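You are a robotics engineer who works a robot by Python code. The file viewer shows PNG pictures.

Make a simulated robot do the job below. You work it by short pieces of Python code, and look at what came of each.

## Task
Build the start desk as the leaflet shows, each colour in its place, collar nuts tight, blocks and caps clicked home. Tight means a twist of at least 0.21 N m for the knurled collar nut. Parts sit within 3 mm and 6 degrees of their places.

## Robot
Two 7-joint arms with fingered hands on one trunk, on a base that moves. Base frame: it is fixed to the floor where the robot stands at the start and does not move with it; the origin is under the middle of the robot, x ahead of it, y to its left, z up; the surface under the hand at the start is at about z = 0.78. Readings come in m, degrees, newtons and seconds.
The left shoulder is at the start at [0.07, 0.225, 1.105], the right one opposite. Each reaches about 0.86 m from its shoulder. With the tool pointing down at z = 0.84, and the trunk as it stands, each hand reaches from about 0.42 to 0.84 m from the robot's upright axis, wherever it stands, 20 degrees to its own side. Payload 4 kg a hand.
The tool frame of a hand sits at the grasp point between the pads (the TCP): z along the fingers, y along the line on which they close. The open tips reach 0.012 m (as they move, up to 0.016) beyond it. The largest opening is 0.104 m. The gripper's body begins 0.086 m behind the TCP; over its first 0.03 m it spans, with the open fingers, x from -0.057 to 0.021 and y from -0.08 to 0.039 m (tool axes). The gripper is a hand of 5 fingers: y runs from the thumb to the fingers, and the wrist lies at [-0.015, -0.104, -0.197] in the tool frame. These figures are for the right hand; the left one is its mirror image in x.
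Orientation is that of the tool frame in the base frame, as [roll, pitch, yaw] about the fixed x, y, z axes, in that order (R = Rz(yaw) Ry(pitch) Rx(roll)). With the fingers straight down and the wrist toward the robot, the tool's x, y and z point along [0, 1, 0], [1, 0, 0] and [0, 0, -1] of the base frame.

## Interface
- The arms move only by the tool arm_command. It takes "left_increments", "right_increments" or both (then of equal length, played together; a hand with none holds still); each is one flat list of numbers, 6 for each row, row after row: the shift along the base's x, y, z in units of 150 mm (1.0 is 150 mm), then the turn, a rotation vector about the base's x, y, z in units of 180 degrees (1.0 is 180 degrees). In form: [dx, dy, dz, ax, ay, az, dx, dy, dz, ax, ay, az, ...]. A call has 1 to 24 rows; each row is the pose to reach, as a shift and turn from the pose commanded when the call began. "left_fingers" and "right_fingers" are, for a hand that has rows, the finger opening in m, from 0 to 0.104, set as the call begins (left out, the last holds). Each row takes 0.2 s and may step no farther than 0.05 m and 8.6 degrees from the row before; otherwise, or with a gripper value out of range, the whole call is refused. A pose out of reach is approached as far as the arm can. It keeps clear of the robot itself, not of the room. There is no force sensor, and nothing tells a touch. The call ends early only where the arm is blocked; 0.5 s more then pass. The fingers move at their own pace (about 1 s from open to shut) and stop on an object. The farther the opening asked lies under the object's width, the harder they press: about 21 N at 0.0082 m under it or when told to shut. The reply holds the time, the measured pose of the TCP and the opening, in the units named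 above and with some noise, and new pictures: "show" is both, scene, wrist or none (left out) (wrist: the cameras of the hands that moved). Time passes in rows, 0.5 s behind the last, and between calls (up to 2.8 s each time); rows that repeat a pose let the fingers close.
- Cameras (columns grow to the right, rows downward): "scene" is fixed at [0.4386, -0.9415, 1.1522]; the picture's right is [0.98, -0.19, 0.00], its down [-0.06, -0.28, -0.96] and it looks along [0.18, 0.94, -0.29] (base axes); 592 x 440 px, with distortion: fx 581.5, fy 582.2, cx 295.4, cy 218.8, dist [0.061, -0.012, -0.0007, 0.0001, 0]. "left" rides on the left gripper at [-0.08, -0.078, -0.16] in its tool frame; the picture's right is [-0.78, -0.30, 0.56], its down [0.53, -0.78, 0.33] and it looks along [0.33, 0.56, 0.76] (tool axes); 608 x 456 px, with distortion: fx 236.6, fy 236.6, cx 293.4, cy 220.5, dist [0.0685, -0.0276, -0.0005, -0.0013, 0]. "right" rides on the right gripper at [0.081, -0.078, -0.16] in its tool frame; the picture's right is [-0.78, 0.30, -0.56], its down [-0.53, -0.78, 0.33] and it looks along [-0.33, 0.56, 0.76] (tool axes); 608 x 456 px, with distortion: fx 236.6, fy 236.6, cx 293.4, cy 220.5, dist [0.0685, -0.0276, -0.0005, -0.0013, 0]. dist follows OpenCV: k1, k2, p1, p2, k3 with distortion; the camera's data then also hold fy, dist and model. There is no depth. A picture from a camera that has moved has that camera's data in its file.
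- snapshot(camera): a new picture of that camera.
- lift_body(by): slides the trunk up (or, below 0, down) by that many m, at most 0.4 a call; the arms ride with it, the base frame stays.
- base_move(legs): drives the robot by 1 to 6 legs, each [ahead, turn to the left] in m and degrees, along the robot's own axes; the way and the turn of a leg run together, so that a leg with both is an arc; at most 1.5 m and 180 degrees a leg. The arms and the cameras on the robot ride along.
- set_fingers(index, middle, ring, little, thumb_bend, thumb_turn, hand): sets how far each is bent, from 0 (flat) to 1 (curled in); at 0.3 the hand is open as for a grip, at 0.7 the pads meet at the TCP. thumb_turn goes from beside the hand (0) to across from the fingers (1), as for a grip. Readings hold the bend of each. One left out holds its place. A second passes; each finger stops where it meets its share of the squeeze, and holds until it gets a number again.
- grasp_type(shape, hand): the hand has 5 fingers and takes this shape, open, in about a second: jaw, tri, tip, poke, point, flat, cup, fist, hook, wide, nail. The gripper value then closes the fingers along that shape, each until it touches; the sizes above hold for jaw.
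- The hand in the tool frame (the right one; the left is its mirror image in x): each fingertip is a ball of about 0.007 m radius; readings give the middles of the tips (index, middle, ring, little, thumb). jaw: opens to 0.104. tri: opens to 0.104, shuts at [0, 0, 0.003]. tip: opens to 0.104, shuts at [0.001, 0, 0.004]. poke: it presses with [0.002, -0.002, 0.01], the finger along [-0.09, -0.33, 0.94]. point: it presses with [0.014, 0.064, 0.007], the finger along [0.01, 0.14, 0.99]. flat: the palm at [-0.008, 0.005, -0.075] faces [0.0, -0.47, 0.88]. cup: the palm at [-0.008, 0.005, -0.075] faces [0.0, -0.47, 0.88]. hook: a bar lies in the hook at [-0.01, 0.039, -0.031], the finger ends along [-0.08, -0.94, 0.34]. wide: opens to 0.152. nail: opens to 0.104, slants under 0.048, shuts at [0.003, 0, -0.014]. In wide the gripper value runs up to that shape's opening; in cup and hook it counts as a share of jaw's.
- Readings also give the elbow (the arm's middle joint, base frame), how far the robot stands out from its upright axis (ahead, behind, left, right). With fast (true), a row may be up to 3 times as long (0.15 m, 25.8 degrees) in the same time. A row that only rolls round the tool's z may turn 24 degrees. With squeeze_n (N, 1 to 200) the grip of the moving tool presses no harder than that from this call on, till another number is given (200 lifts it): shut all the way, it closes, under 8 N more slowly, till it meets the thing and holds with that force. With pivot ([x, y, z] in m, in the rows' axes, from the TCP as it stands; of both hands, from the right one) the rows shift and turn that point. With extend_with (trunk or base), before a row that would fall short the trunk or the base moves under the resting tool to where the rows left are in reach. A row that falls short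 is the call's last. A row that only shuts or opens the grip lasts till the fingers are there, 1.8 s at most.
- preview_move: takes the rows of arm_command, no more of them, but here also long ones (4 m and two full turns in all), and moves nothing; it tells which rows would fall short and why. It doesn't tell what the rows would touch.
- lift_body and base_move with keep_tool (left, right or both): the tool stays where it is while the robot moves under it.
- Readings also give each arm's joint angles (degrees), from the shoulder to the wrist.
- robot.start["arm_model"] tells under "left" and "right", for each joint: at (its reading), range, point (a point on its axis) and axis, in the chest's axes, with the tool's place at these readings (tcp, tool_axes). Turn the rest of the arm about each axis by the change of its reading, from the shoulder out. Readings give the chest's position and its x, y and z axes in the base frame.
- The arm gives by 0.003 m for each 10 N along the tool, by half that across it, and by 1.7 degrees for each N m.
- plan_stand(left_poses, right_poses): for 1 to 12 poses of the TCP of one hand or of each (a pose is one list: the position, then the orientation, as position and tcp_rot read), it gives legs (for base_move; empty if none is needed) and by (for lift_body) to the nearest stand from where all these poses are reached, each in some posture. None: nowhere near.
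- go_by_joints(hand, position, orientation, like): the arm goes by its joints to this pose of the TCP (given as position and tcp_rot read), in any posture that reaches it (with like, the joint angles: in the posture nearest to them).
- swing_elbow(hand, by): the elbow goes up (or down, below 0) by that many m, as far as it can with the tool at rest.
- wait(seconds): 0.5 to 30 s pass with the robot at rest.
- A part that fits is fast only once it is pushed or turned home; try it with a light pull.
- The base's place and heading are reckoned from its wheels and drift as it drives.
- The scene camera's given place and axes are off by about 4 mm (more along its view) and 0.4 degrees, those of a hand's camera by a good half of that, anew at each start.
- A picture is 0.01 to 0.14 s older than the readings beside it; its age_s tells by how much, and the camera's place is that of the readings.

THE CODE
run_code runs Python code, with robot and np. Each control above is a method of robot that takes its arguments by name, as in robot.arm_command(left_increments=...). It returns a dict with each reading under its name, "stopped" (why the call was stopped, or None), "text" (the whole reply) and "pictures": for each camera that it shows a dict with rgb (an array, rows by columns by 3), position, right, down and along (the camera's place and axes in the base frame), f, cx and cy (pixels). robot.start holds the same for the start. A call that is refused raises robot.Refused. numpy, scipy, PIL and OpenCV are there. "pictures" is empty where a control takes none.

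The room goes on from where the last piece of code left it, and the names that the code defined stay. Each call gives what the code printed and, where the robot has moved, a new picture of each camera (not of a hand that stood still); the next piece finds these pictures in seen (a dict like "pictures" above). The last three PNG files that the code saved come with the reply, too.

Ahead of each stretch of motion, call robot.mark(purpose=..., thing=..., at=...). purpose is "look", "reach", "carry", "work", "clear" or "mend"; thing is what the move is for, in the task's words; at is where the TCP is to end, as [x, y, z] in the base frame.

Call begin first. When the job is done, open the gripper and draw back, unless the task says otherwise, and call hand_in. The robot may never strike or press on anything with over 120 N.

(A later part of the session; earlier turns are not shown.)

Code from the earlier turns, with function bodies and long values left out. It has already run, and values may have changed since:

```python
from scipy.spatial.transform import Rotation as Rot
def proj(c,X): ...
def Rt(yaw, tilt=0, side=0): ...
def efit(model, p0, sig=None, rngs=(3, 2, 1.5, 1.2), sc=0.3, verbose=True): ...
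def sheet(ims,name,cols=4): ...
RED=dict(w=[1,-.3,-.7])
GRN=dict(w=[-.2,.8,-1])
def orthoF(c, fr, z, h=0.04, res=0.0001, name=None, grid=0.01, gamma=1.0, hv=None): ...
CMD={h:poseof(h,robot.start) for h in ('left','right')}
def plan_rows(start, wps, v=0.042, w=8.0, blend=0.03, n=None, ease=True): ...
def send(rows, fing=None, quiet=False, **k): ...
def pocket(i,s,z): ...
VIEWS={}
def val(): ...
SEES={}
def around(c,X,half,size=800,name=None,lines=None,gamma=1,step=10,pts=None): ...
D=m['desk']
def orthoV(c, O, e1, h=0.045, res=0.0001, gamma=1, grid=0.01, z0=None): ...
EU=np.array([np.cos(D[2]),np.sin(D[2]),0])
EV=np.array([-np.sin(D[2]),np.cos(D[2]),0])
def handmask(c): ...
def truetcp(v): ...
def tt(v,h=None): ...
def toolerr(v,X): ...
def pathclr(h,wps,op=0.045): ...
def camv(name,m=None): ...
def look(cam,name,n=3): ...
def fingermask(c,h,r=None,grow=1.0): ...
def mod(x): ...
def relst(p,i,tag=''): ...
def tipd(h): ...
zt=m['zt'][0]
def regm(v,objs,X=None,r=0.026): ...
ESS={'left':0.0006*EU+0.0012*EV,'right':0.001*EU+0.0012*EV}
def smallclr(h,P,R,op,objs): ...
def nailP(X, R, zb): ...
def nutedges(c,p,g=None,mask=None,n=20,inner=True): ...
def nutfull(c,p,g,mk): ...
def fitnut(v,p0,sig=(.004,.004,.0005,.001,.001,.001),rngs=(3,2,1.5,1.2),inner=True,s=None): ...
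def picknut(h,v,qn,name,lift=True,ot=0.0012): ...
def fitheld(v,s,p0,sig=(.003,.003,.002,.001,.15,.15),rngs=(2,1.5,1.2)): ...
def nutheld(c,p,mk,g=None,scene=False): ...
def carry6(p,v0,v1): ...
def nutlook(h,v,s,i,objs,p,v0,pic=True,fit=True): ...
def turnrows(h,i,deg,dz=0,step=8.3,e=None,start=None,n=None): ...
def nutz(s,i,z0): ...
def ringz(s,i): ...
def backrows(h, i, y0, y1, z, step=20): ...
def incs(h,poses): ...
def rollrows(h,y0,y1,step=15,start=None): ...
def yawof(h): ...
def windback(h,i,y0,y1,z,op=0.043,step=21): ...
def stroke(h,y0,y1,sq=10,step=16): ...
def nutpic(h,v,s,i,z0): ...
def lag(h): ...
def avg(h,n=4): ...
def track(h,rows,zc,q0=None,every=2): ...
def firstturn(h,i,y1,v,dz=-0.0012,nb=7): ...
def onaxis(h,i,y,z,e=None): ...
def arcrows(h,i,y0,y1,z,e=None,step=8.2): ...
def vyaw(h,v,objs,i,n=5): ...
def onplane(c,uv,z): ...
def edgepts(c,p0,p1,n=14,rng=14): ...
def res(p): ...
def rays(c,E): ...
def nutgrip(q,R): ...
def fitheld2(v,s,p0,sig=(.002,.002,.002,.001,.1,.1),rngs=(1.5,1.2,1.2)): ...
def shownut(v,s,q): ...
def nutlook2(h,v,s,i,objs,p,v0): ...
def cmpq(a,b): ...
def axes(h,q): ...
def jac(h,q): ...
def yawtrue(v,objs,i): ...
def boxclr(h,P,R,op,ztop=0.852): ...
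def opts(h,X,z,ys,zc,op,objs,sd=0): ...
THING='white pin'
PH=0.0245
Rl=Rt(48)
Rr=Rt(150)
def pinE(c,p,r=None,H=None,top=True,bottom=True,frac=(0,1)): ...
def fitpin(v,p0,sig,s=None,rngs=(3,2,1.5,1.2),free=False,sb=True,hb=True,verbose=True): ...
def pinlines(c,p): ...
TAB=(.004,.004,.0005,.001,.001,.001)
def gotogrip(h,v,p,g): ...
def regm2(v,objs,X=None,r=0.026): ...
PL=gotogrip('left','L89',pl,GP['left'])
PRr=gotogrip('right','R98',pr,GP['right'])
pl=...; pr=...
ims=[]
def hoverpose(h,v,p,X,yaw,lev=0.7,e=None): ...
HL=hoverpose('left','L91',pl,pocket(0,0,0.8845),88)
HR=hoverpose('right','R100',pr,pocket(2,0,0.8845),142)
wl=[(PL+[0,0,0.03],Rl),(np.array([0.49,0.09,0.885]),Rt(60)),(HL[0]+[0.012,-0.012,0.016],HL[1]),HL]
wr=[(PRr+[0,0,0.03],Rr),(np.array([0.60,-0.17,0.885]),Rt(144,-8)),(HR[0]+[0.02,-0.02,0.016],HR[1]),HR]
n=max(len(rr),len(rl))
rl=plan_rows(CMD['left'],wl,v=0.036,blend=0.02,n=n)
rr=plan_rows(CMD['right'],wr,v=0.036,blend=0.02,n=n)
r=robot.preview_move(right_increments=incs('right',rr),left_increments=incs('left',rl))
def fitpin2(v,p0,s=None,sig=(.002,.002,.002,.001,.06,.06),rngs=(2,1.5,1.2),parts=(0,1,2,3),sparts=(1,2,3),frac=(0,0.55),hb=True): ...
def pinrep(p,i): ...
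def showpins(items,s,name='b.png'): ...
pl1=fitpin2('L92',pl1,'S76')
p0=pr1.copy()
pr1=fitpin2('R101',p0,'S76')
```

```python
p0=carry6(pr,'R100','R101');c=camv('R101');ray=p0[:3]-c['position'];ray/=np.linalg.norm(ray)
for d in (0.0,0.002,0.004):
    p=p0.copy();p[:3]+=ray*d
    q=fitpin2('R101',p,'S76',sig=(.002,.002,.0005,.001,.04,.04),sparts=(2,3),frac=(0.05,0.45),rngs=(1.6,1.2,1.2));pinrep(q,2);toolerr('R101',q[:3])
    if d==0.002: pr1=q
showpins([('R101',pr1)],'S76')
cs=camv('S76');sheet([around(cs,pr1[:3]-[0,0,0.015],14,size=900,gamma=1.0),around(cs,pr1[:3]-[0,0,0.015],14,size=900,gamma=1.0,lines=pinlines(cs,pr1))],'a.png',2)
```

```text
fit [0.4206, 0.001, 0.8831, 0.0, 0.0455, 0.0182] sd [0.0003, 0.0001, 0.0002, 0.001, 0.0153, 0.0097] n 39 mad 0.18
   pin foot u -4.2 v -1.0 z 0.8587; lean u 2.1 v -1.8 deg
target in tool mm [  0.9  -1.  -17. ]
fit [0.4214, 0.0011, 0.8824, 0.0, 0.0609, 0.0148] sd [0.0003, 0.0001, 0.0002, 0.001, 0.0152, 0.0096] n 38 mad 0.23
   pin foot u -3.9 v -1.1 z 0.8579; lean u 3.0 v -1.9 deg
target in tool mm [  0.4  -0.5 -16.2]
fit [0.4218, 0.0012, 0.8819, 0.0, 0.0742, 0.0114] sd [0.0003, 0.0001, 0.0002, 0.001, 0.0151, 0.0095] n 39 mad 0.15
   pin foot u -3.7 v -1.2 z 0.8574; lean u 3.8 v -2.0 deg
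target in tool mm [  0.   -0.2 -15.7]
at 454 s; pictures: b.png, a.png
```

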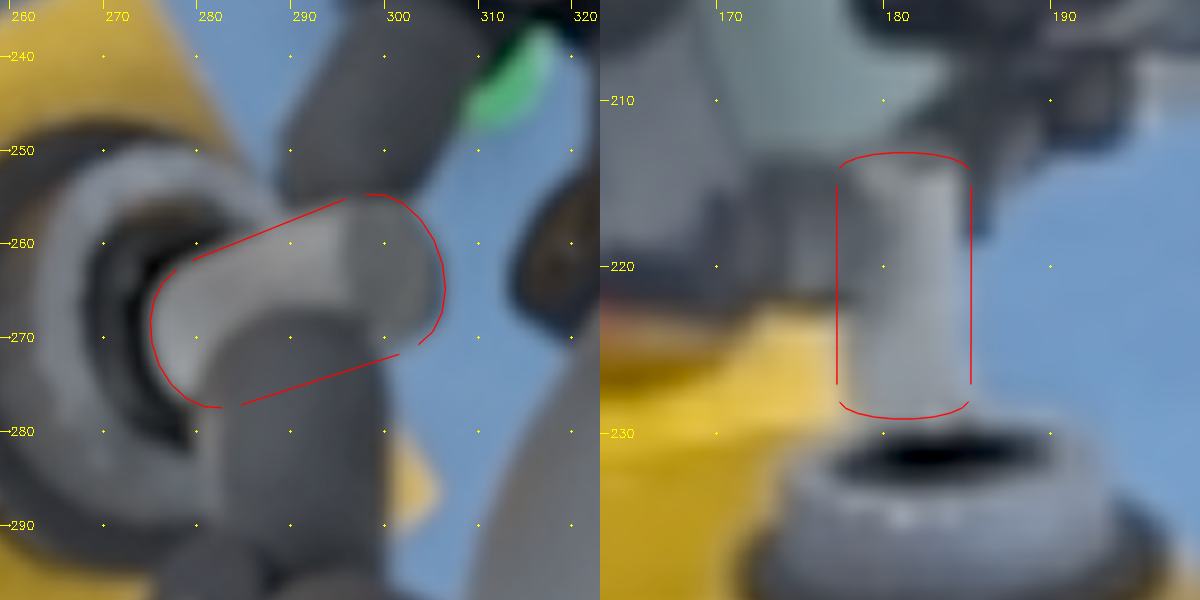

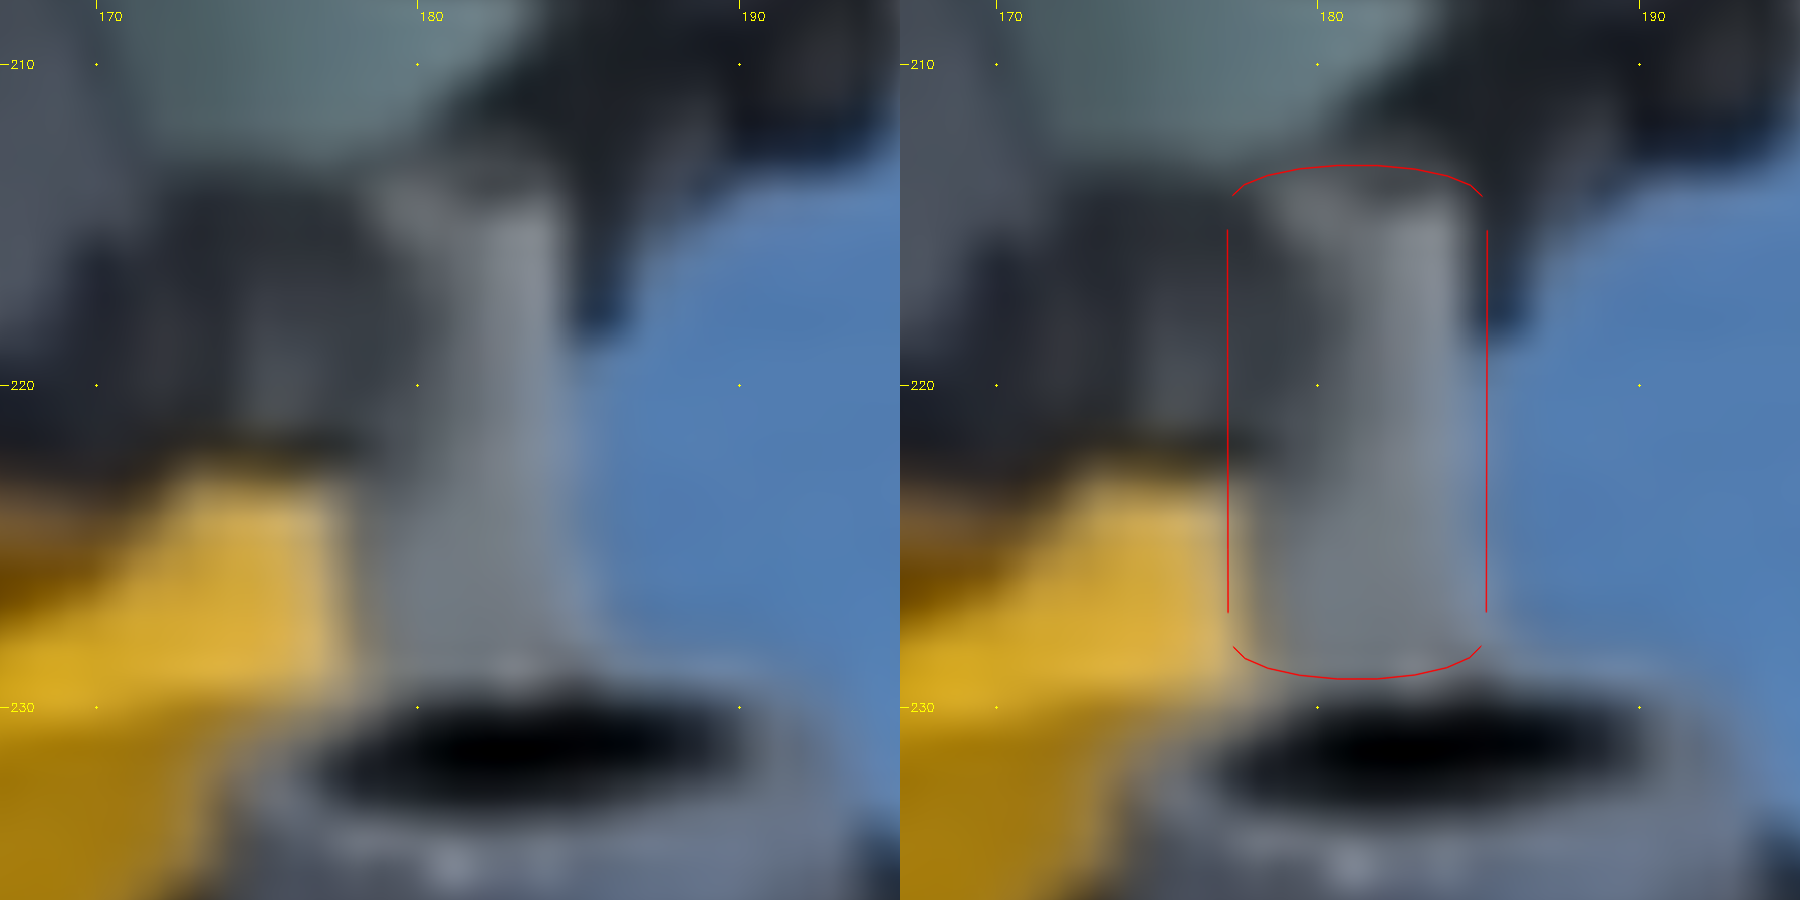

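```python
pr1=np.r_[pocket(2,0,0.883)-0.0032*EU-0.0016*EV,0,0.005,0.018];pinrep(pr1,2)
P,R=CMD['left'];PL=P+0.0013*EU-0.0016*EV-[0,0,0.0063];RL=R
P,R=CMD['right'];PRr=P+0.0029*EU+0.0010*EV-[0,0,0.0045];RR=R
send({'left':[((PL+CMD['left'][0])/2+[0,0,0.001],RL),(PL,RL)],'right':[((PRr+CMD['right'][0])/2+[0,0,0.001],RR),(PRr,RR)]})
def pinlook(h,v,objs,i,p,v0):
    look(h,v,4);regm(v,objs,pocket(i,0,0.852),0.024);tt(v);q=carry6(p,v0,v);pinrep(q,i);return q
pl2=pinlook('left','L93','T0 T1 W',0,pl1,'L92');pr2=pinlook('right','R102','T1 T2 W',2,pr1,'R101');look('scene','S77',6)
showpins([('L93',pl2),('R102',pr2)],'S77')
```

```text
pin foot u -3.2 v -1.1 z 0.8585; lean u -0.1 v -1.1 deg
left t=454.6 P [0.3456714374162651, 0.24242011443968697, 0.8616999999999999] rpy [177.9, 0.3, 88.8] err mm [0.2, 2.2, 1.8] deg [-0.1, -0.2, 0.2] open 0.0076 q [25, 58, -82, 136, -3, -63, 67] chest 1.284
right t=454.6 P [0.42501795610867577, 0.003824515210793138, 0.8600999999999999] rpy [176.4, 0.9, 142.4] err mm [-2.7, -1.0, -1.3] deg [0.0, -0.0, -0.1] open 0.0072 q [2, 52, -59, 137, -4, -61, 47] chest 1.284
L93 jit [-0.2, -0.7, -0.6, 2.0, -0.1, -0.3] {'T0': 0.3, 'T1': 0.1, 'W': 0.12}
L93 true TCP [0.3438, 0.2424, 0.8613] minus cmd uvz mm [-1.0, 2.6, 1.4] rot [-0.19, -0.22, 0.12]
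   pin foot u -0.5 v -0.7 z 0.8550; lean u 1.4 v -0.3 deg
R102 jit [-0.4, -0.1, -0.6, 1.1, -1.9, -0.4] {'T1': 0.21, 'T2': 0.07, 'W': 0.06}
R102 true TCP [0.4252, 0.0036, 0.8614] minus cmd uvz mm [-2.8, -0.4, -0.0] rot [-0.08, 0.16, -0.13]
   pin foot u -0.4 v -0.4 z 0.8536; lean u 0.1 v -1.1 deg
at 455 s; pictures: scene, right, left, b.png
```

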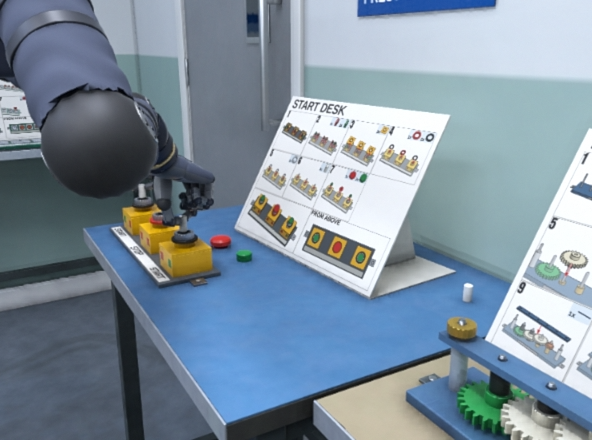

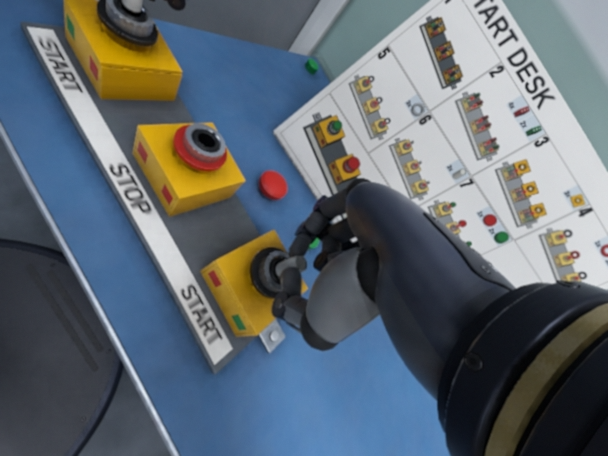

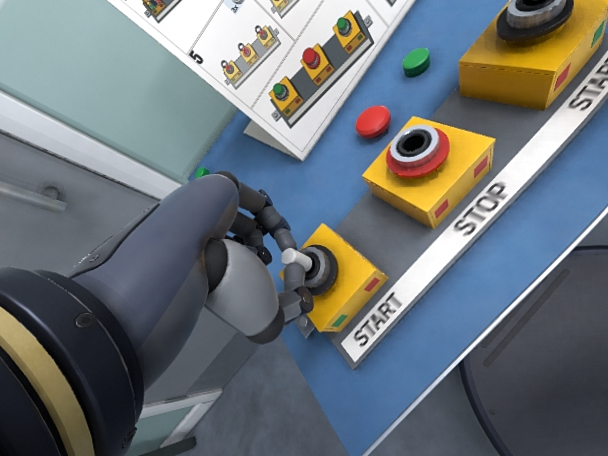

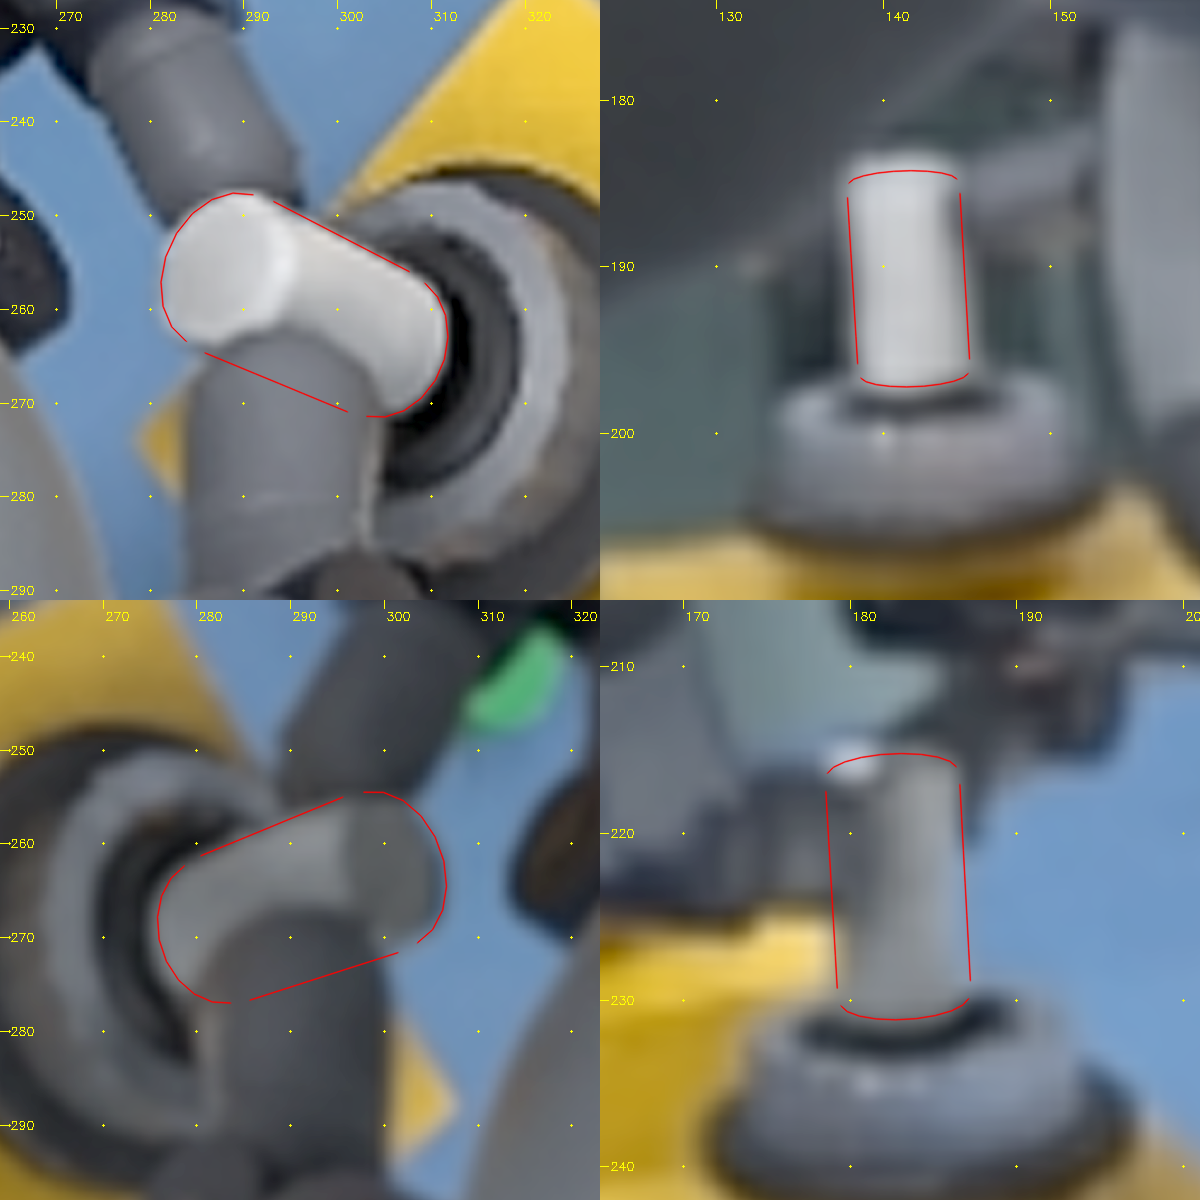

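```python
PL=PL+0.0004*EU+0.0006*EV;PRr=PRr+0.0004*EU+0.0004*EV
send({'left':[(PL-[0,0,d],RL) for d in (0.001,0.004,0.0062)],'right':[(PRr-[0,0,d],RR) for d in (0.0005,0.003,0.005)]})
pl3=pinlook('left','L94','T0 T1 W',0,pl2,'L93');pr3=pinlook('right','R103','T1 T2 W',2,pr2,'R102');look('scene','S78',6)
showpins([('L94',pl3),('R103',pr3)],'S78')
```

```text
left t=455.7 P [0.34628919235425726, 0.24421409850778408, 0.8544999999999999] rpy [177.9, 0.3, 88.8] err mm [0.6, 3.3, 0.8] deg [-0.1, -0.2, 0.2] open 0.0075 q [26, 58, -83, 136, -4, -62, 68] chest 1.284
right t=455.7 P [0.4255426320146491, 0.006319453124587999, 0.8548999999999999] rpy [176.4, 0.9, 142.4] err mm [-2.4, 1.0, -1.5] deg [0.0, -0.0, -0.1] open 0.0073 q [2, 51, -59, 136, -4, -61, 47] chest 1.284
L94 jit [1.0, -0.6, 0.5, 1.4, 1.4, -1.1] {'T0': 0.23, 'T1': 0.12, 'W': 0.1}
L94 true TCP [0.3453, 0.2432, 0.855] minus cmd uvz mm [0.3, 2.2, 1.3] rot [-0.15, -0.08, 0.1]
   pin foot u 1.3 v -0.4 z 0.8486; lean u 1.5 v -0.4 deg
R103 jit [0.8, 0.5, -0.8, 0.8, -0.1, -0.5] {'T1': 0.13, 'T2': 0.1, 'W': 0.05}
R103 true TCP [0.425, 0.0055, 0.8569] minus cmd uvz mm [-2.7, 1.2, 0.6] rot [-0.03, -0.08, -0.16]
   pin foot u 0.1 v 1.6 z 0.8492; lean u -0.1 v -1.1 deg
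at 456 s; pictures: scene, right, left, b.png
```

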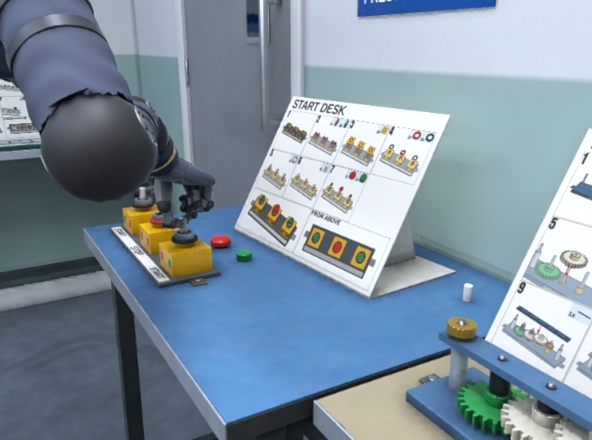

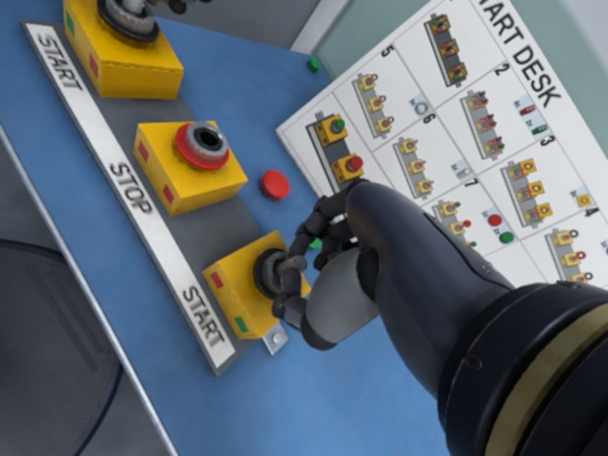

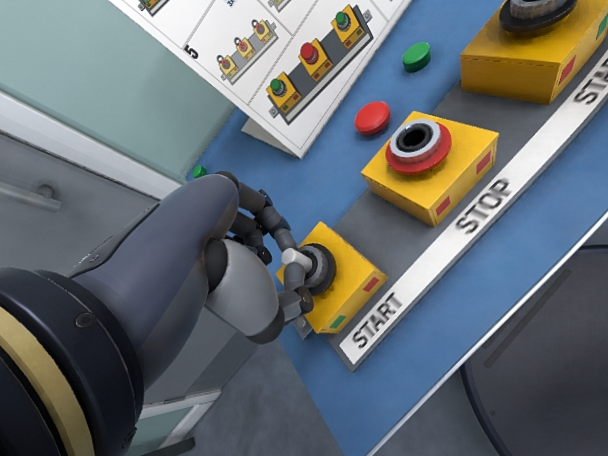

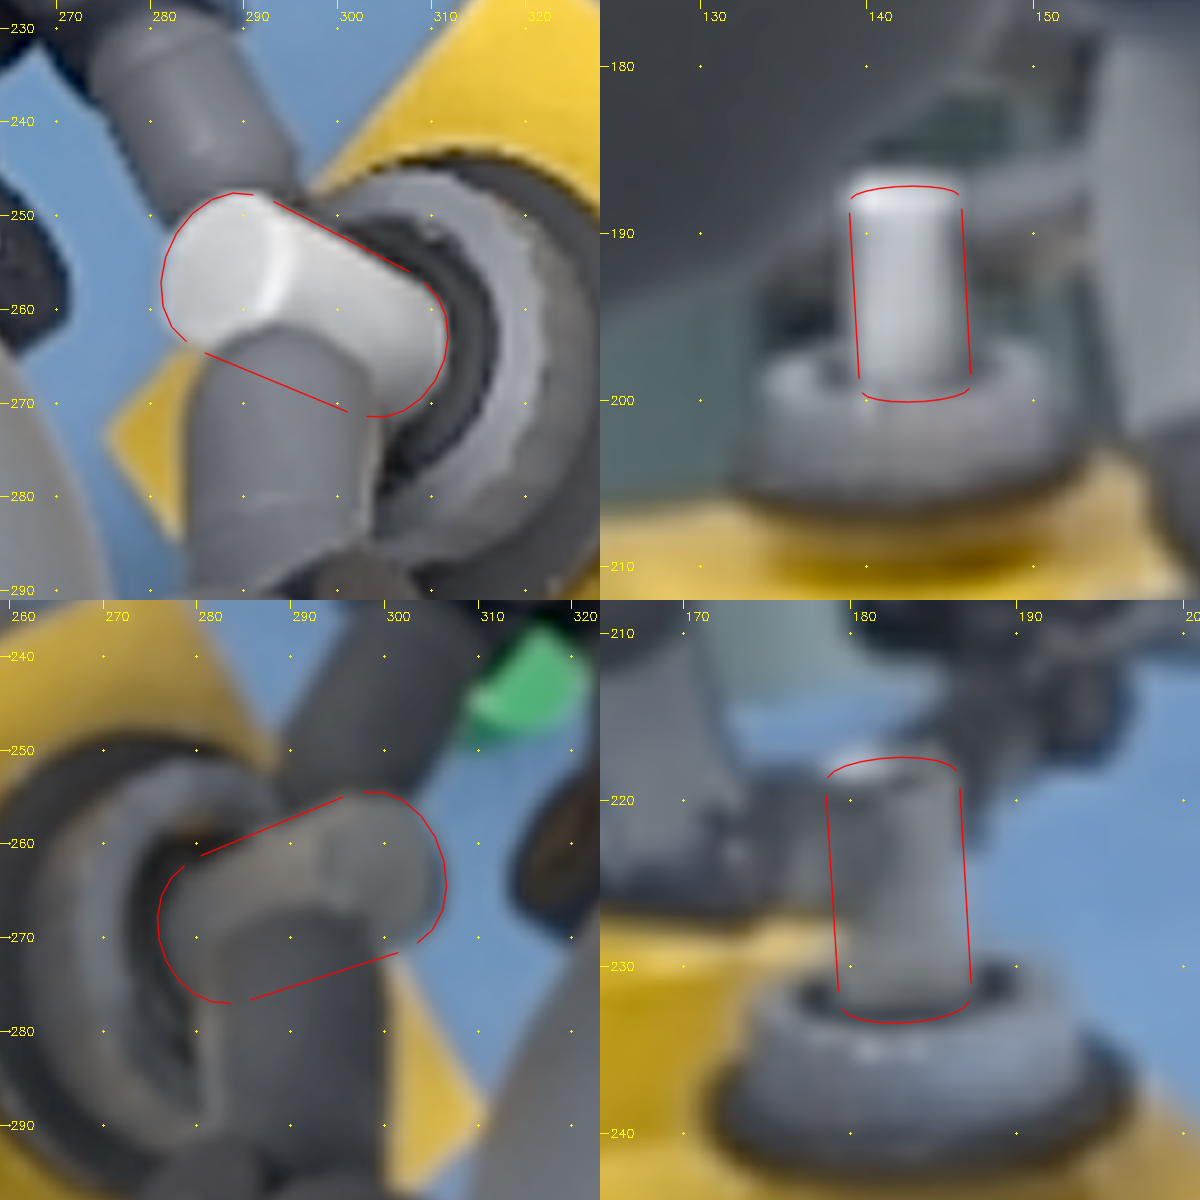

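```python
PL=CMD['left'][0]-0.001*EU+0.0002*EV;PRr=CMD['right'][0]-0.0012*EV
send({'left':[(PL-[0,0,d],RL) for d in (0.003,0.006,0.0078)],'right':[(PRr-[0,0,d],RR) for d in (0.003,0.0062,0.0082)]})
pl4=pinlook('left','L95','T0 T1 W',0,pl3,'L94');pr4=pinlook('right','R104','T1 T2 W',2,pr3,'R103');look('scene','S79',4)
showpins([('L95',pl4),('R104',pr4)],'S79','a.png')
robot.mark(purpose='clear',thing=THING,at=(CMD['left'][0]+[0,0,0.04]).tolist())
send({'left':[CMD['left']],'right':[CMD['right']]},{'left':0.030,'right':0.030})
look('left','L96',4);look('right','R105',4);look('scene','S80',6);regm('L96','T0 T1 W',pocket(0,0,0.852),0.024);regm('R105','T1 T2 W',pocket(2,0,0.852),0.024)
showpins([('L96',np.r_[pocket(0,0,0.8625),0,0,0]),('R105',np.r_[pocket(2,0,0.8625),0,0,0])],'S80')
```

```text
left t=456.8 P [0.3463714032495316, 0.24241319835266772, 0.8461999999999998] rpy [177.9, 0.3, 88.8] err mm [1.7, 1.6, 0.3] deg [-0.1, -0.2, 0.2] open 0.0073 q [26, 57, -83, 134, -5, -62, 69] chest 1.284
right t=456.8 P [0.4259366844162134, 0.005715530360634357, 0.8478999999999999] rpy [176.4, 1.0, 142.4] err mm [-2.4, 1.6, -0.3] deg [-0.0, -0.1, -0.1] open 0.0073 q [1, 51, -59, 135, -5, -60, 47] chest 1.284
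L95 jit [0.7, -0.1, -0.3, 0.0, 1.5, -0.7] {'T0': 0.29, 'T1': 0.11, 'W': 0.15}
L95 true TCP [0.3451, 0.2427, 0.8467] minus cmd uvz mm [1.0, 1.7, 0.8] rot [-0.09, -0.01, 0.14]
   pin foot u 1.0 v -0.8 z 0.8404; lean u 1.6 v -0.5 deg
R104 jit [-0.1, 0.2, -0.6, 0.3, -1.1, -0.1] {'T1': 0.2, 'T2': 0.1, 'W': 0.06}
R104 true TCP [0.4258, 0.0053, 0.8488] minus cmd uvz mm [-2.1, 1.9, 0.6] rot [-0.09, 0.01, -0.15]
   pin foot u 0.8 v 1.1 z 0.8411; lean u -0.0 v -1.0 deg
left t=458.3 P [0.34718420836344316, 0.24370523080071188, 0.8475999999999999] rpy [177.9, 0.3, 88.8] err mm [2.5, 2.9, 1.7] deg [-0.1, -0.2, 0.2] open 0.0298 q [26, 57, -83, 134, -5, -62, 69] chest 1.284
right t=458.3 P [0.42603667953525143, 0.005714542348203035, 0.8477999999999999] rpy [176.4, 0.9, 142.4] err mm [-2.3, 1.6, -0.4] deg [0.0, -0.0, -0.1] open 0.03 q [1, 51, -59, 135, -5, -60, 47] chest 1.284
L96 jit [0.6, 0.1, 0.4, -0.1, 0.6, 1.0] {'T0': 0.2, 'T1': 0.1, 'W': 0.09}
R105 jit [-0.1, 0.2, -0.6, 0.4, -1.2, 0.1] {'T1': 0.2, 'T2': 0.11, 'W': 0.05}
at 458 s; pictures: scene, right, left, a.png, b.png
```

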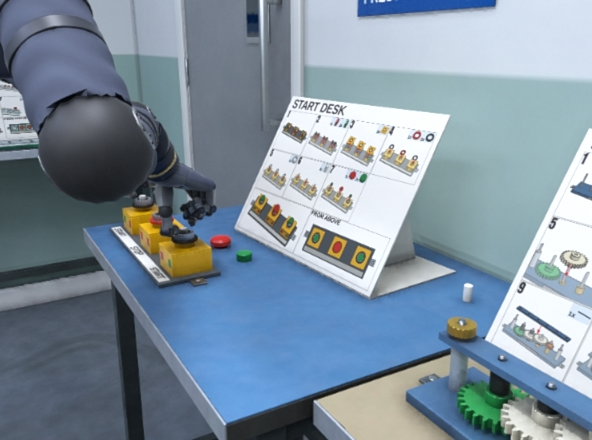

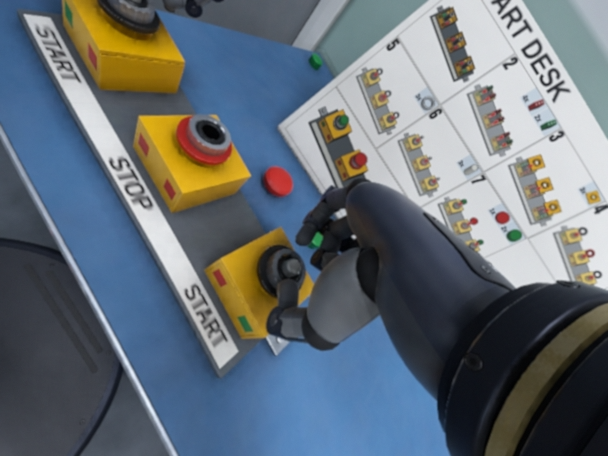

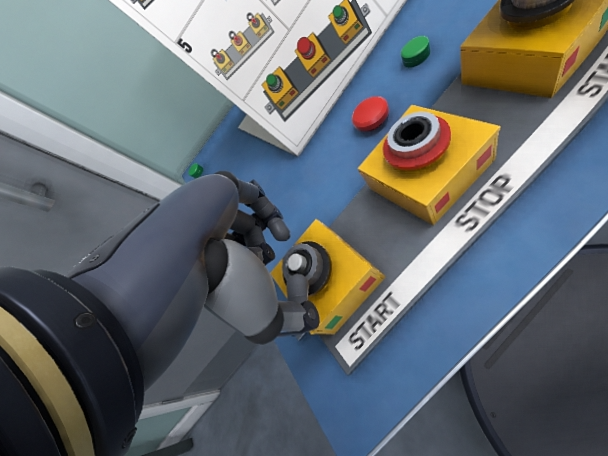

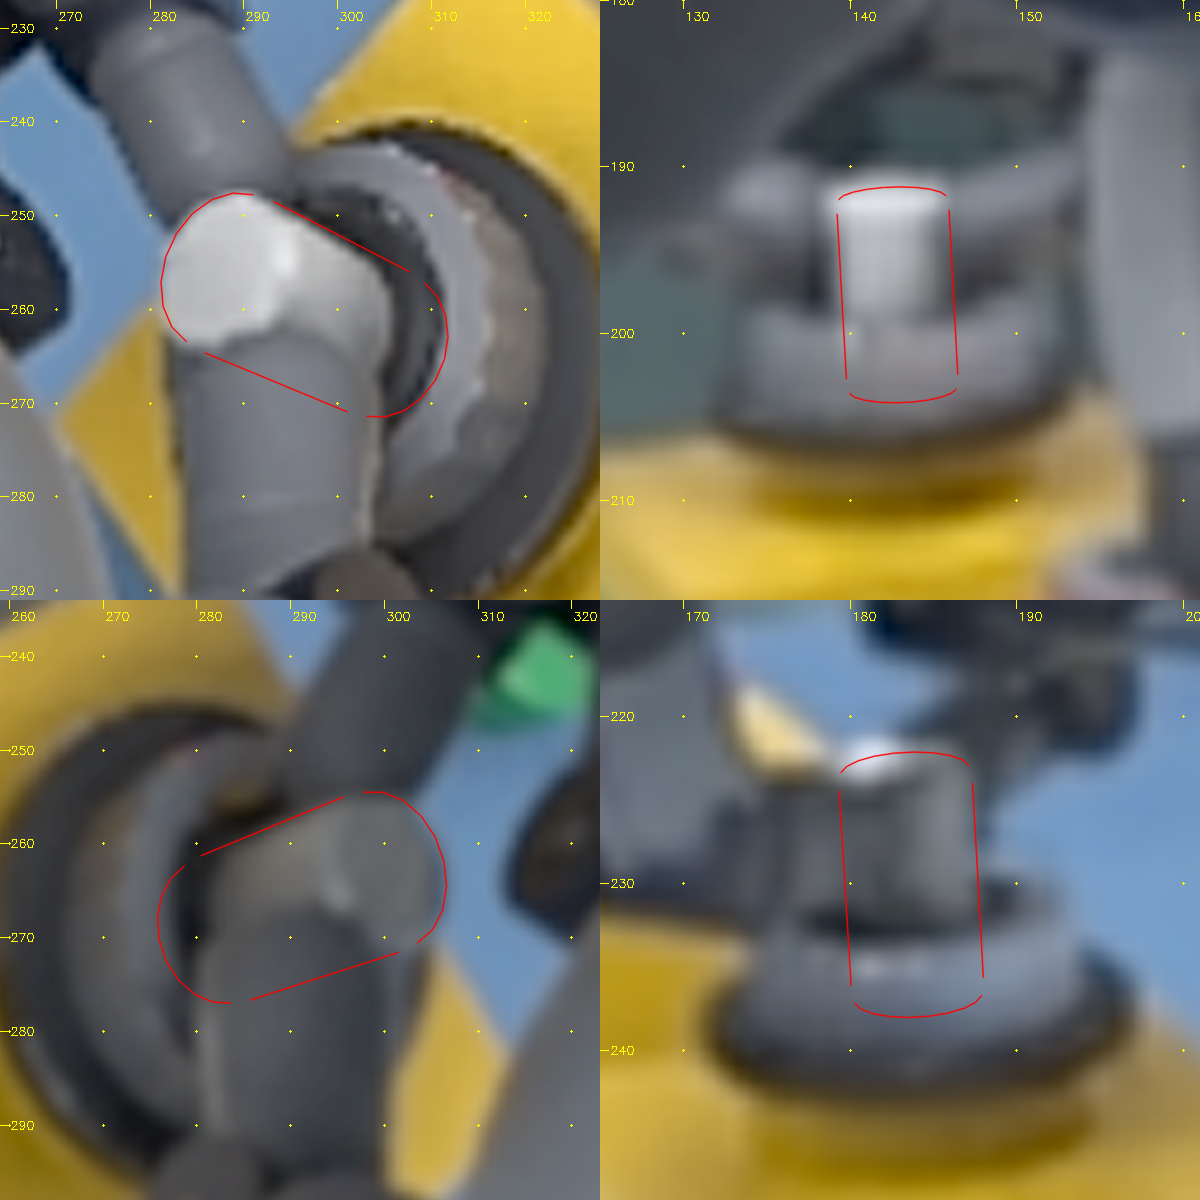

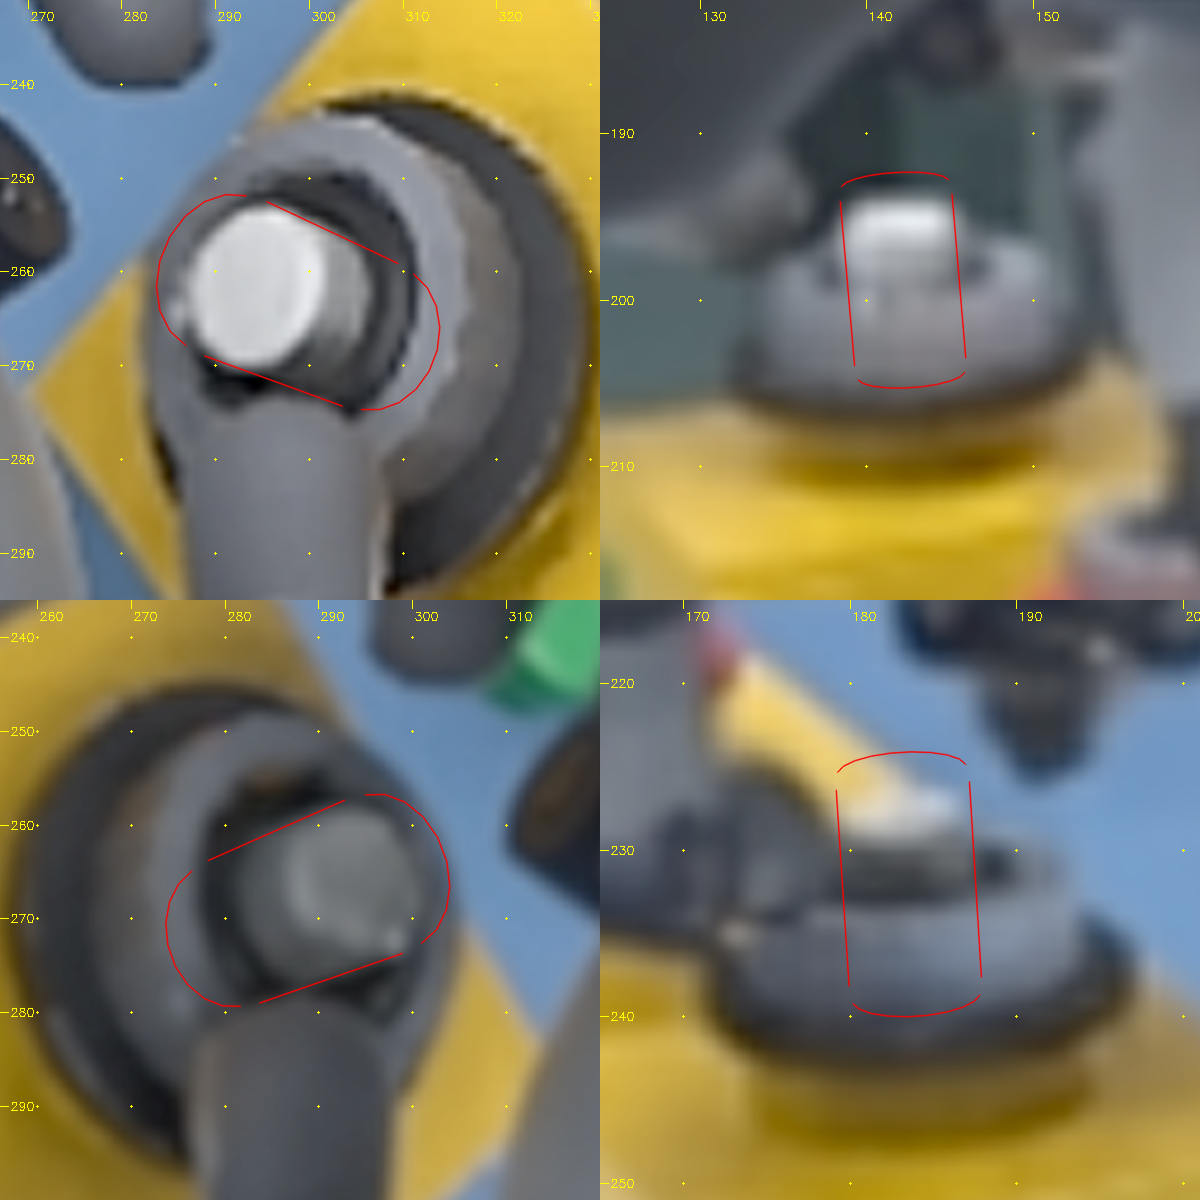

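```python
m=val();ims=[]
for v,k in (('R85','c1'),('R85','c2'),('S80','c1'),('S80','c2'),('L95','c1'),('L95','c2')):
    c=camv(v);X=np.r_[m[k],zt+0.007];e=(c['position']-X)[:2];e=np.r_[-e[1],e[0],0]/np.linalg.norm(e)
    ims.append(orthoV(c,X,e,h=0.03,res=0.0001,gamma=0.7,grid=0.005)[:600,:600])
sheet(ims,'a.png',3)
print('c3');opts('left',m['c3'],zt-0.006,range(20,110,15),1.285,0.04,'c2');opts('left',m['c3'],zt-0.006,range(35,95,15),1.285,0.04,'c2',sd=6)
print('p3');opts('right',m['p3'],zt+0.007,range(120,155,10),1.285,0.026,'c1')
print({k:m[k] for k in m if k[0] in 'cg' or k.startswith('cap')})
```

```text
c3
left 20 None
left 35 None
left 50 None
left 65 None
left 80 [49, 13, -46, 32, 62, -38, -32] chest 0.195 {'leaf': 0.077, 'belt': 0.687, 'wall': 0.013} {'c2': 0.251} [0.234, 0.256, 0.325]
left 95 [48, 16, -56, 41, 46, -35, 4] chest 0.198 {'leaf': 0.051, 'belt': 0.658, 'wall': 0.007} {'c2': 0.242} [0.243, 0.257, 0.316]
left 35 None
left 50 None
left 65 [51, 12, -45, 29, 70, -41, -56] chest 0.196 {'leaf': 0.096, 'belt': 0.695, 'wall': 0.017} {'c2': 0.249} [0.214, 0.247, 0.324]
left 80 [49, 15, -55, 40, 55, -35, -20] chest 0.199 {'leaf': 0.062, 'belt': 0.672, 'wall': 0.015} {'c2': 0.232} [0.222, 0.24, 0.307]
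p3
right 120 [29, 41, -26, 55, 62, -41, -21] chest 0.254 {'leaf': 0.045, 'belt': 0.053, 'wall': 0.059} {'c1': 0.296} [0.5, 0.392, 0.296]
right 130 [30, 38, -19, 49, 67, -47, -42] chest 0.245 {'leaf': 0.058, 'belt': 0.054, 'wall': 0.062} {'c1': 0.307} [0.513, 0.402, 0.302]
right 140 [34, 35, -12, 41, 69, -55, -60] chest 0.240 {'leaf': 0.072, 'belt': 0.045, 'wall': 0.066} {'c1': 0.321} [0.529, 0.416, 0.313]
right 150 [41, 34, -14, 30, 74, -60, -77] chest 0.247 {'leaf': 0.075, 'belt': 0.035, 'wall': 0.062} {'c1': 0.337} [0.547, 0.433, 0.328]
{'g1': array([ 0.44248969, -0.21819597,  1.89525894]), 'g2': array([ 0.53648885,  0.36757669, -0.06159509]), 'c1': array([0.52529788, 0.04190057]), 'c2': array([0.48866022, 0.11872768]), 'c3': array([0.68251936, 0.41565285]), 'gcap': array([0.01368936, 0.01182855]), 'cbox': array([0.03388253, 0.82800896, 0.7885405 ])}
at 458 s; pictures: a.png
```

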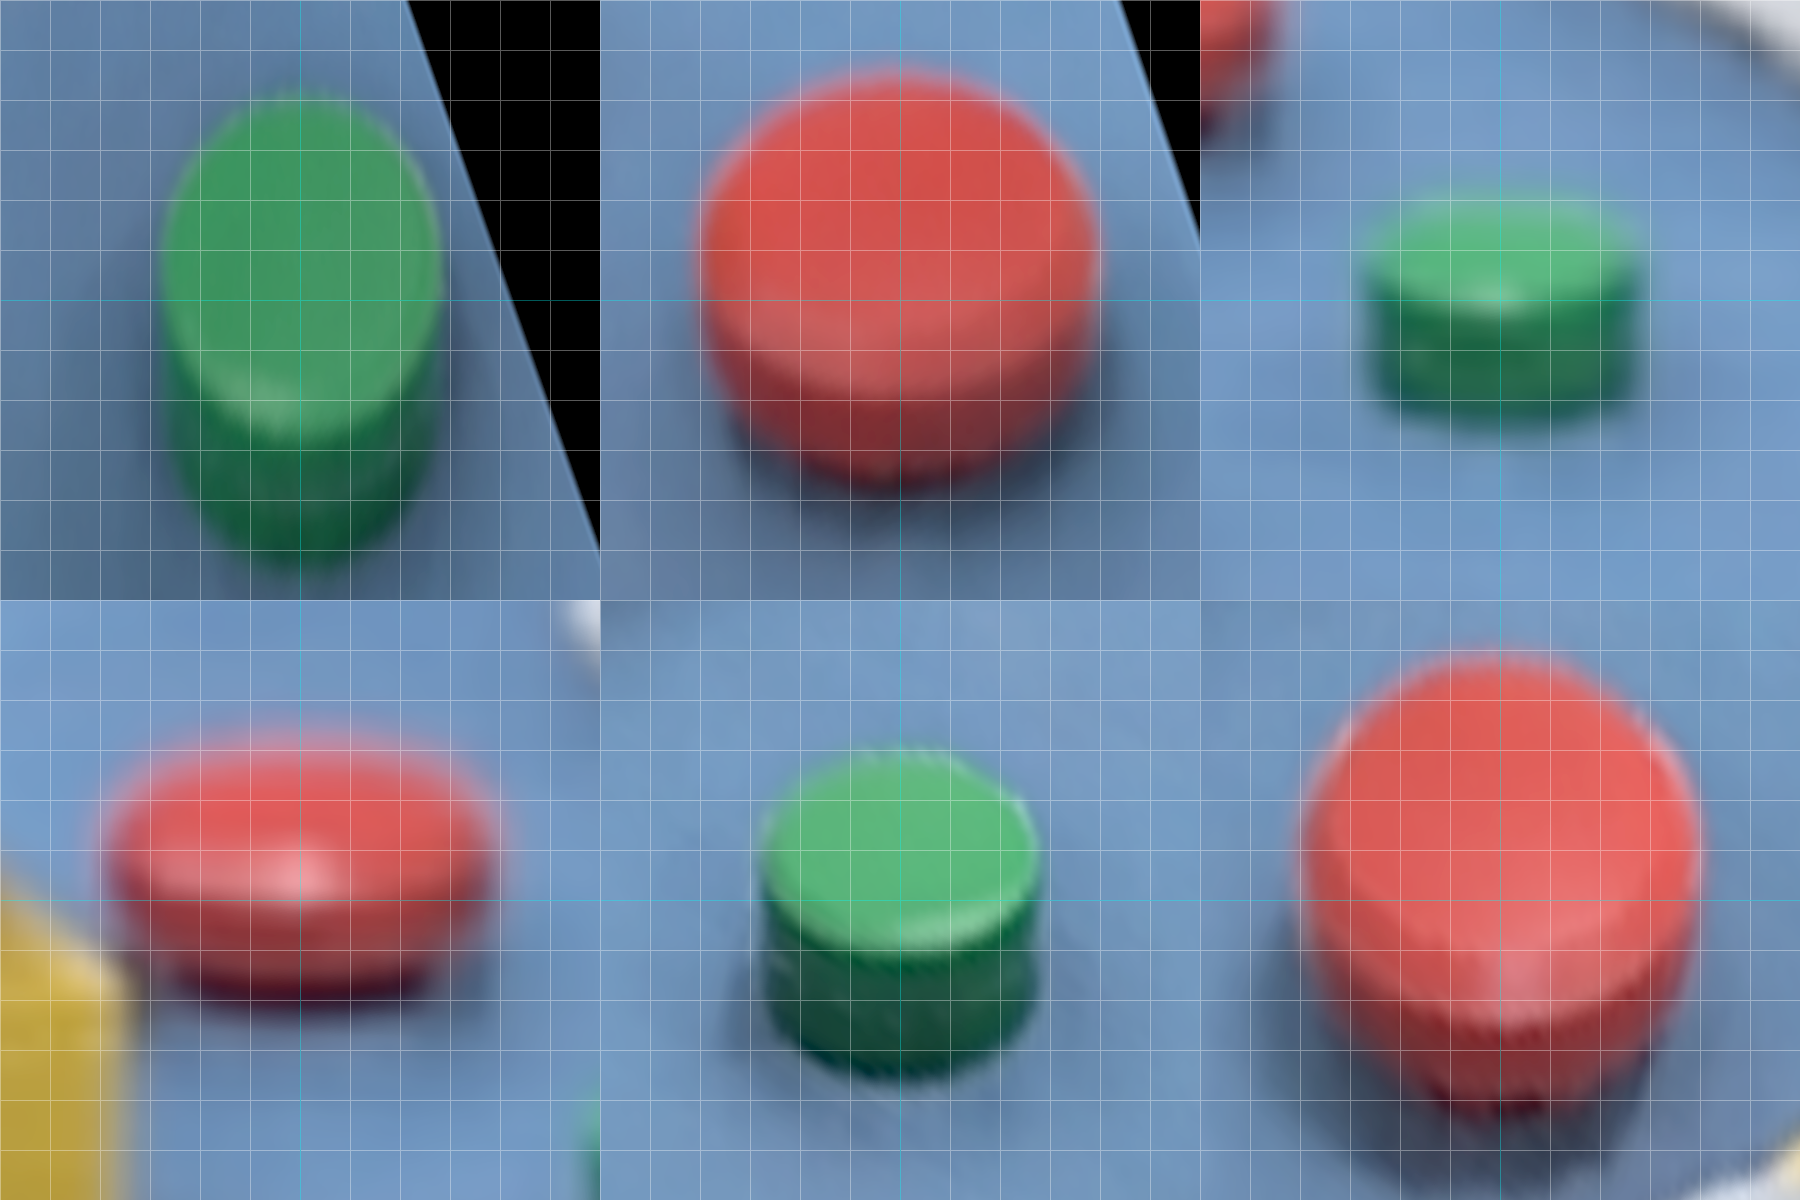

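```python
Rl=Rt(73,0,6);Pl=nailP(m['c3'],Rl,zt+0.024)-ESS['left']-0.004*EU
Rr=Rt(136);Pr=np.r_[m['p3'],zt+0.029]-Rr@[0.0013,-0.001,0]-np.array([-0.001,0.0005,0])
P0,R0=CMD['right'];P1,R1=CMD['left']
wr=[(P0+[0,0,0.035],R0),(np.array([0.57,-0.20,0.885]),Rt(138,-10)),(np.array([0.75,-0.28,0.865]),Rt(138,-3)),(Pr+[-0.005,-0.005,0.02],Rr),(Pr,Rr)]
wl=[(P1+[0,0,0.035],R1),(np.array([0.47,0.385,0.885]),Rt(78,-5,3)),(Pl+[-0.03,0,0.04],Rl),(Pl,Rl)]
pathclr('right',wr,0.03);pathclr('left',wl,0.04)
rr=plan_rows(CMD['right'],wr,v=0.038,blend=0.02);n=len(rr);rl=plan_rows(CMD['left'],wl,v=0.036,blend=0.02,n=n);print(n)
track('left',rl,1.285,every=3)
r=robot.preview_move(right_increments=incs('right',rr),left_increments=incs('left',rl));print(r['text'][:300])
```

```text
min clearance {'leaf': (0.061, 4), 'belt': (0.043, 7), 'wall': (0.061, 4)}
min clearance {'leaf': (0.077, 21), 'belt': (0.685, 4), 'wall': (0.023, 7)}
18
([20, 57, -76, 136, -3, -63, 63], np.float64(0.063), 0.161, 0.688)
([24, 59, -65, 133, 17, -59, 49], np.float64(0.115), 0.14, 0.703)
([28, 57, -56, 120, 37, -56, 27], np.float64(0.191), 0.125, 0.725)
([36, 51, -57, 104, 48, -54, 11], np.float64(0.255), 0.124, 0.731)
([43, 40, -59, 85, 52, -49, 0], np.float64(0.261), 0.111, 0.714)
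([49, 27, -59, 61, 58, -43, -17], np.float64(0.231), 0.094, 0.701)
([50, 19, -57, 45, 62, -39, -28], np.float64(0.211), 0.077, 0.689)
every row is in reach
left fingertips at the last pose, as now bent (base frame): [[0.699, 0.411, 0.813], [0.675, 0.425, 0.849], [0.676, 0.441, 0.858], [0.678, 0.451, 0.866], [0.654, 0.424, 0.815]]
right fingertips at the last pose, as now bent (base frame): [[0.854, -0.171, 0.822], [0.843, -0.198,
at 458 s; pictures: scene
```

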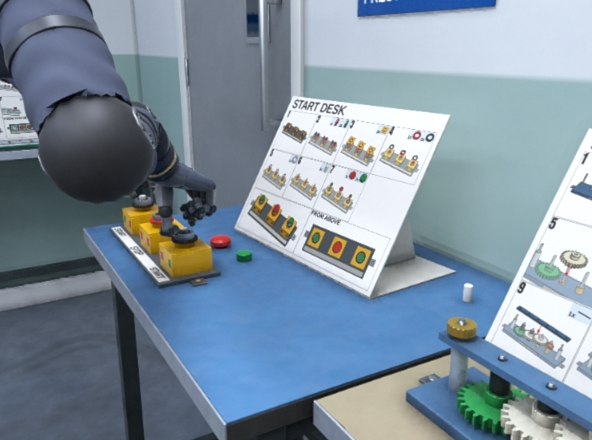

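```python
print([( (r_[0]-P0)*1e3).round(1).tolist() for r_ in rr[:2]],[((r_[0]-P1)*1e3).round(1).tolist() for r_ in rl[:2]])
robot.mark(purpose='reach',thing='white pin',at=Pr.tolist())
send({'right':rr,'left':rl},{'left':0.040})
look('right','R106',4);look('left','L97',4);look('scene','S81',6);SEES['R106']=[];SEES['L97']=[];tt('R106');tt('L97')
pr=fitpin('R106',np.r_[m['p3'],zt+PH,0,0,0],TAB,rngs=(5,3,2,1.5,1.2));toolerr('R106',pr[:3])
GC=(0.0138,0.012)
def capE(c,p,g,bottom=True):
    return pinE(c,np.r_[np.array(p[:3])-Rot.from_euler('ZYX',[0,p[4],p[5]]).as_matrix()[:,2]*0.0006,p[3:6]],r=g[0],H=g[1]-0.0006,bottom=bottom)
def fitcap(v,p0,sig,g,w,s=None,rngs=(4,3,2,1.5,1.2),parts=(0,1),sparts=(0,1,2,3),free=False):
    c=camv(v);mk=handmask(VIEWS[v]);o=dict(w=w,sign=1,thr=4)
    if s: cs=camv(s);ms=fingermask(cs,c['cam'],r=VIEWS[v]['read'],grow=1.05)
    def mod(p):
        gg=p[6:8] if free else g
        return [(c,capE(c,p,gg)[j],dict(o,mask=mk)) for j in parts]+([(cs,capE(cs,p,gg)[j],dict(o,mask=ms)) for j in sparts] if s else [])
    return efit(mod,np.r_[p0,g] if free else p0,np.r_[sig,.001,.001] if free else sig,rngs=rngs)
def caplines(c,p,g): return [(proj(c,E[0]),(255,255,0)) for E in capE(c,p,g)]
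print(GRN,RED)
WG=[-0.25,0.75,-0.6]
cg=fitcap('L97',np.r_[m['c3'],zt+GC[1],0,0,0],TAB,GC,WG,parts=(0,1,2,3));toolerr('L97',cg[:3])
sheet([around(camv('L97'),cg[:3],45,size=800,gamma=0.8,lines=caplines(camv('L97'),cg,GC)),around(camv('R106'),pr[:3],45,size=800,gamma=0.8,lines=pinlines(camv('R106'),pr))],'b.png',2)
```

```text
[[0.2, -0.2, 19.8], [12.4, -17.9, 35.1]] [[0.1, 0.1, 14.9], [5.7, 6.5, 33.8]]
right t=462.4 P [0.8315397767402659, -0.19840184150458928, 0.8092999999999999] rpy [-180.0, -0.2, 136.7] err mm [-6.3, -0.9, -0.7] deg [0.1, 0.1, 0.1] open 0.03 q [38, 49, -45, 51, 91, -42, -46] chest 1.284
left t=462.4 P [0.6806891309870851, 0.4146185029178843, 0.8020999999999999] rpy [-180.0, -6.0, 74.0] err mm [1.5, 1.3, 2.8] deg [0.0, 0.0, 0.4] open 0.0394 q [58, 22, -79, 46, 77, -31, -21] chest 1.284
R106 true TCP [0.8331, -0.1984, 0.8103] minus cmd uvz mm [-4.8, 0.7, 0.2] rot [0.04, 0.27, 0.19]
L97 true TCP [0.6793, 0.4151, 0.8003] minus cmd uvz mm [0.6, 1.6, 1.1] rot [-0.14, 0.11, 0.37]
fit [0.8362, -0.1968, 0.8057, -0.0, 0.0001, -0.0002] sd [0.0003, 0.0001, 0.0004, 0.001, 0.001, 0.001] n 33 mad 0.19
target in tool mm [-1.2  3.3  4.5]
{'w': [-0.2, 0.8, -1]} {'w': [1, -0.3, -0.7]}
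fit [0.6809, 0.4162, 0.7936, 0.0, -0.0, 0.0001] sd [0.0003, 0.0002, 0.0005, 0.001, 0.001, 0.001] n 25 mad 0.32
target in tool mm [0.8 1.2 6.8]
at 462 s; pictures: scene, right, left, b.png
```

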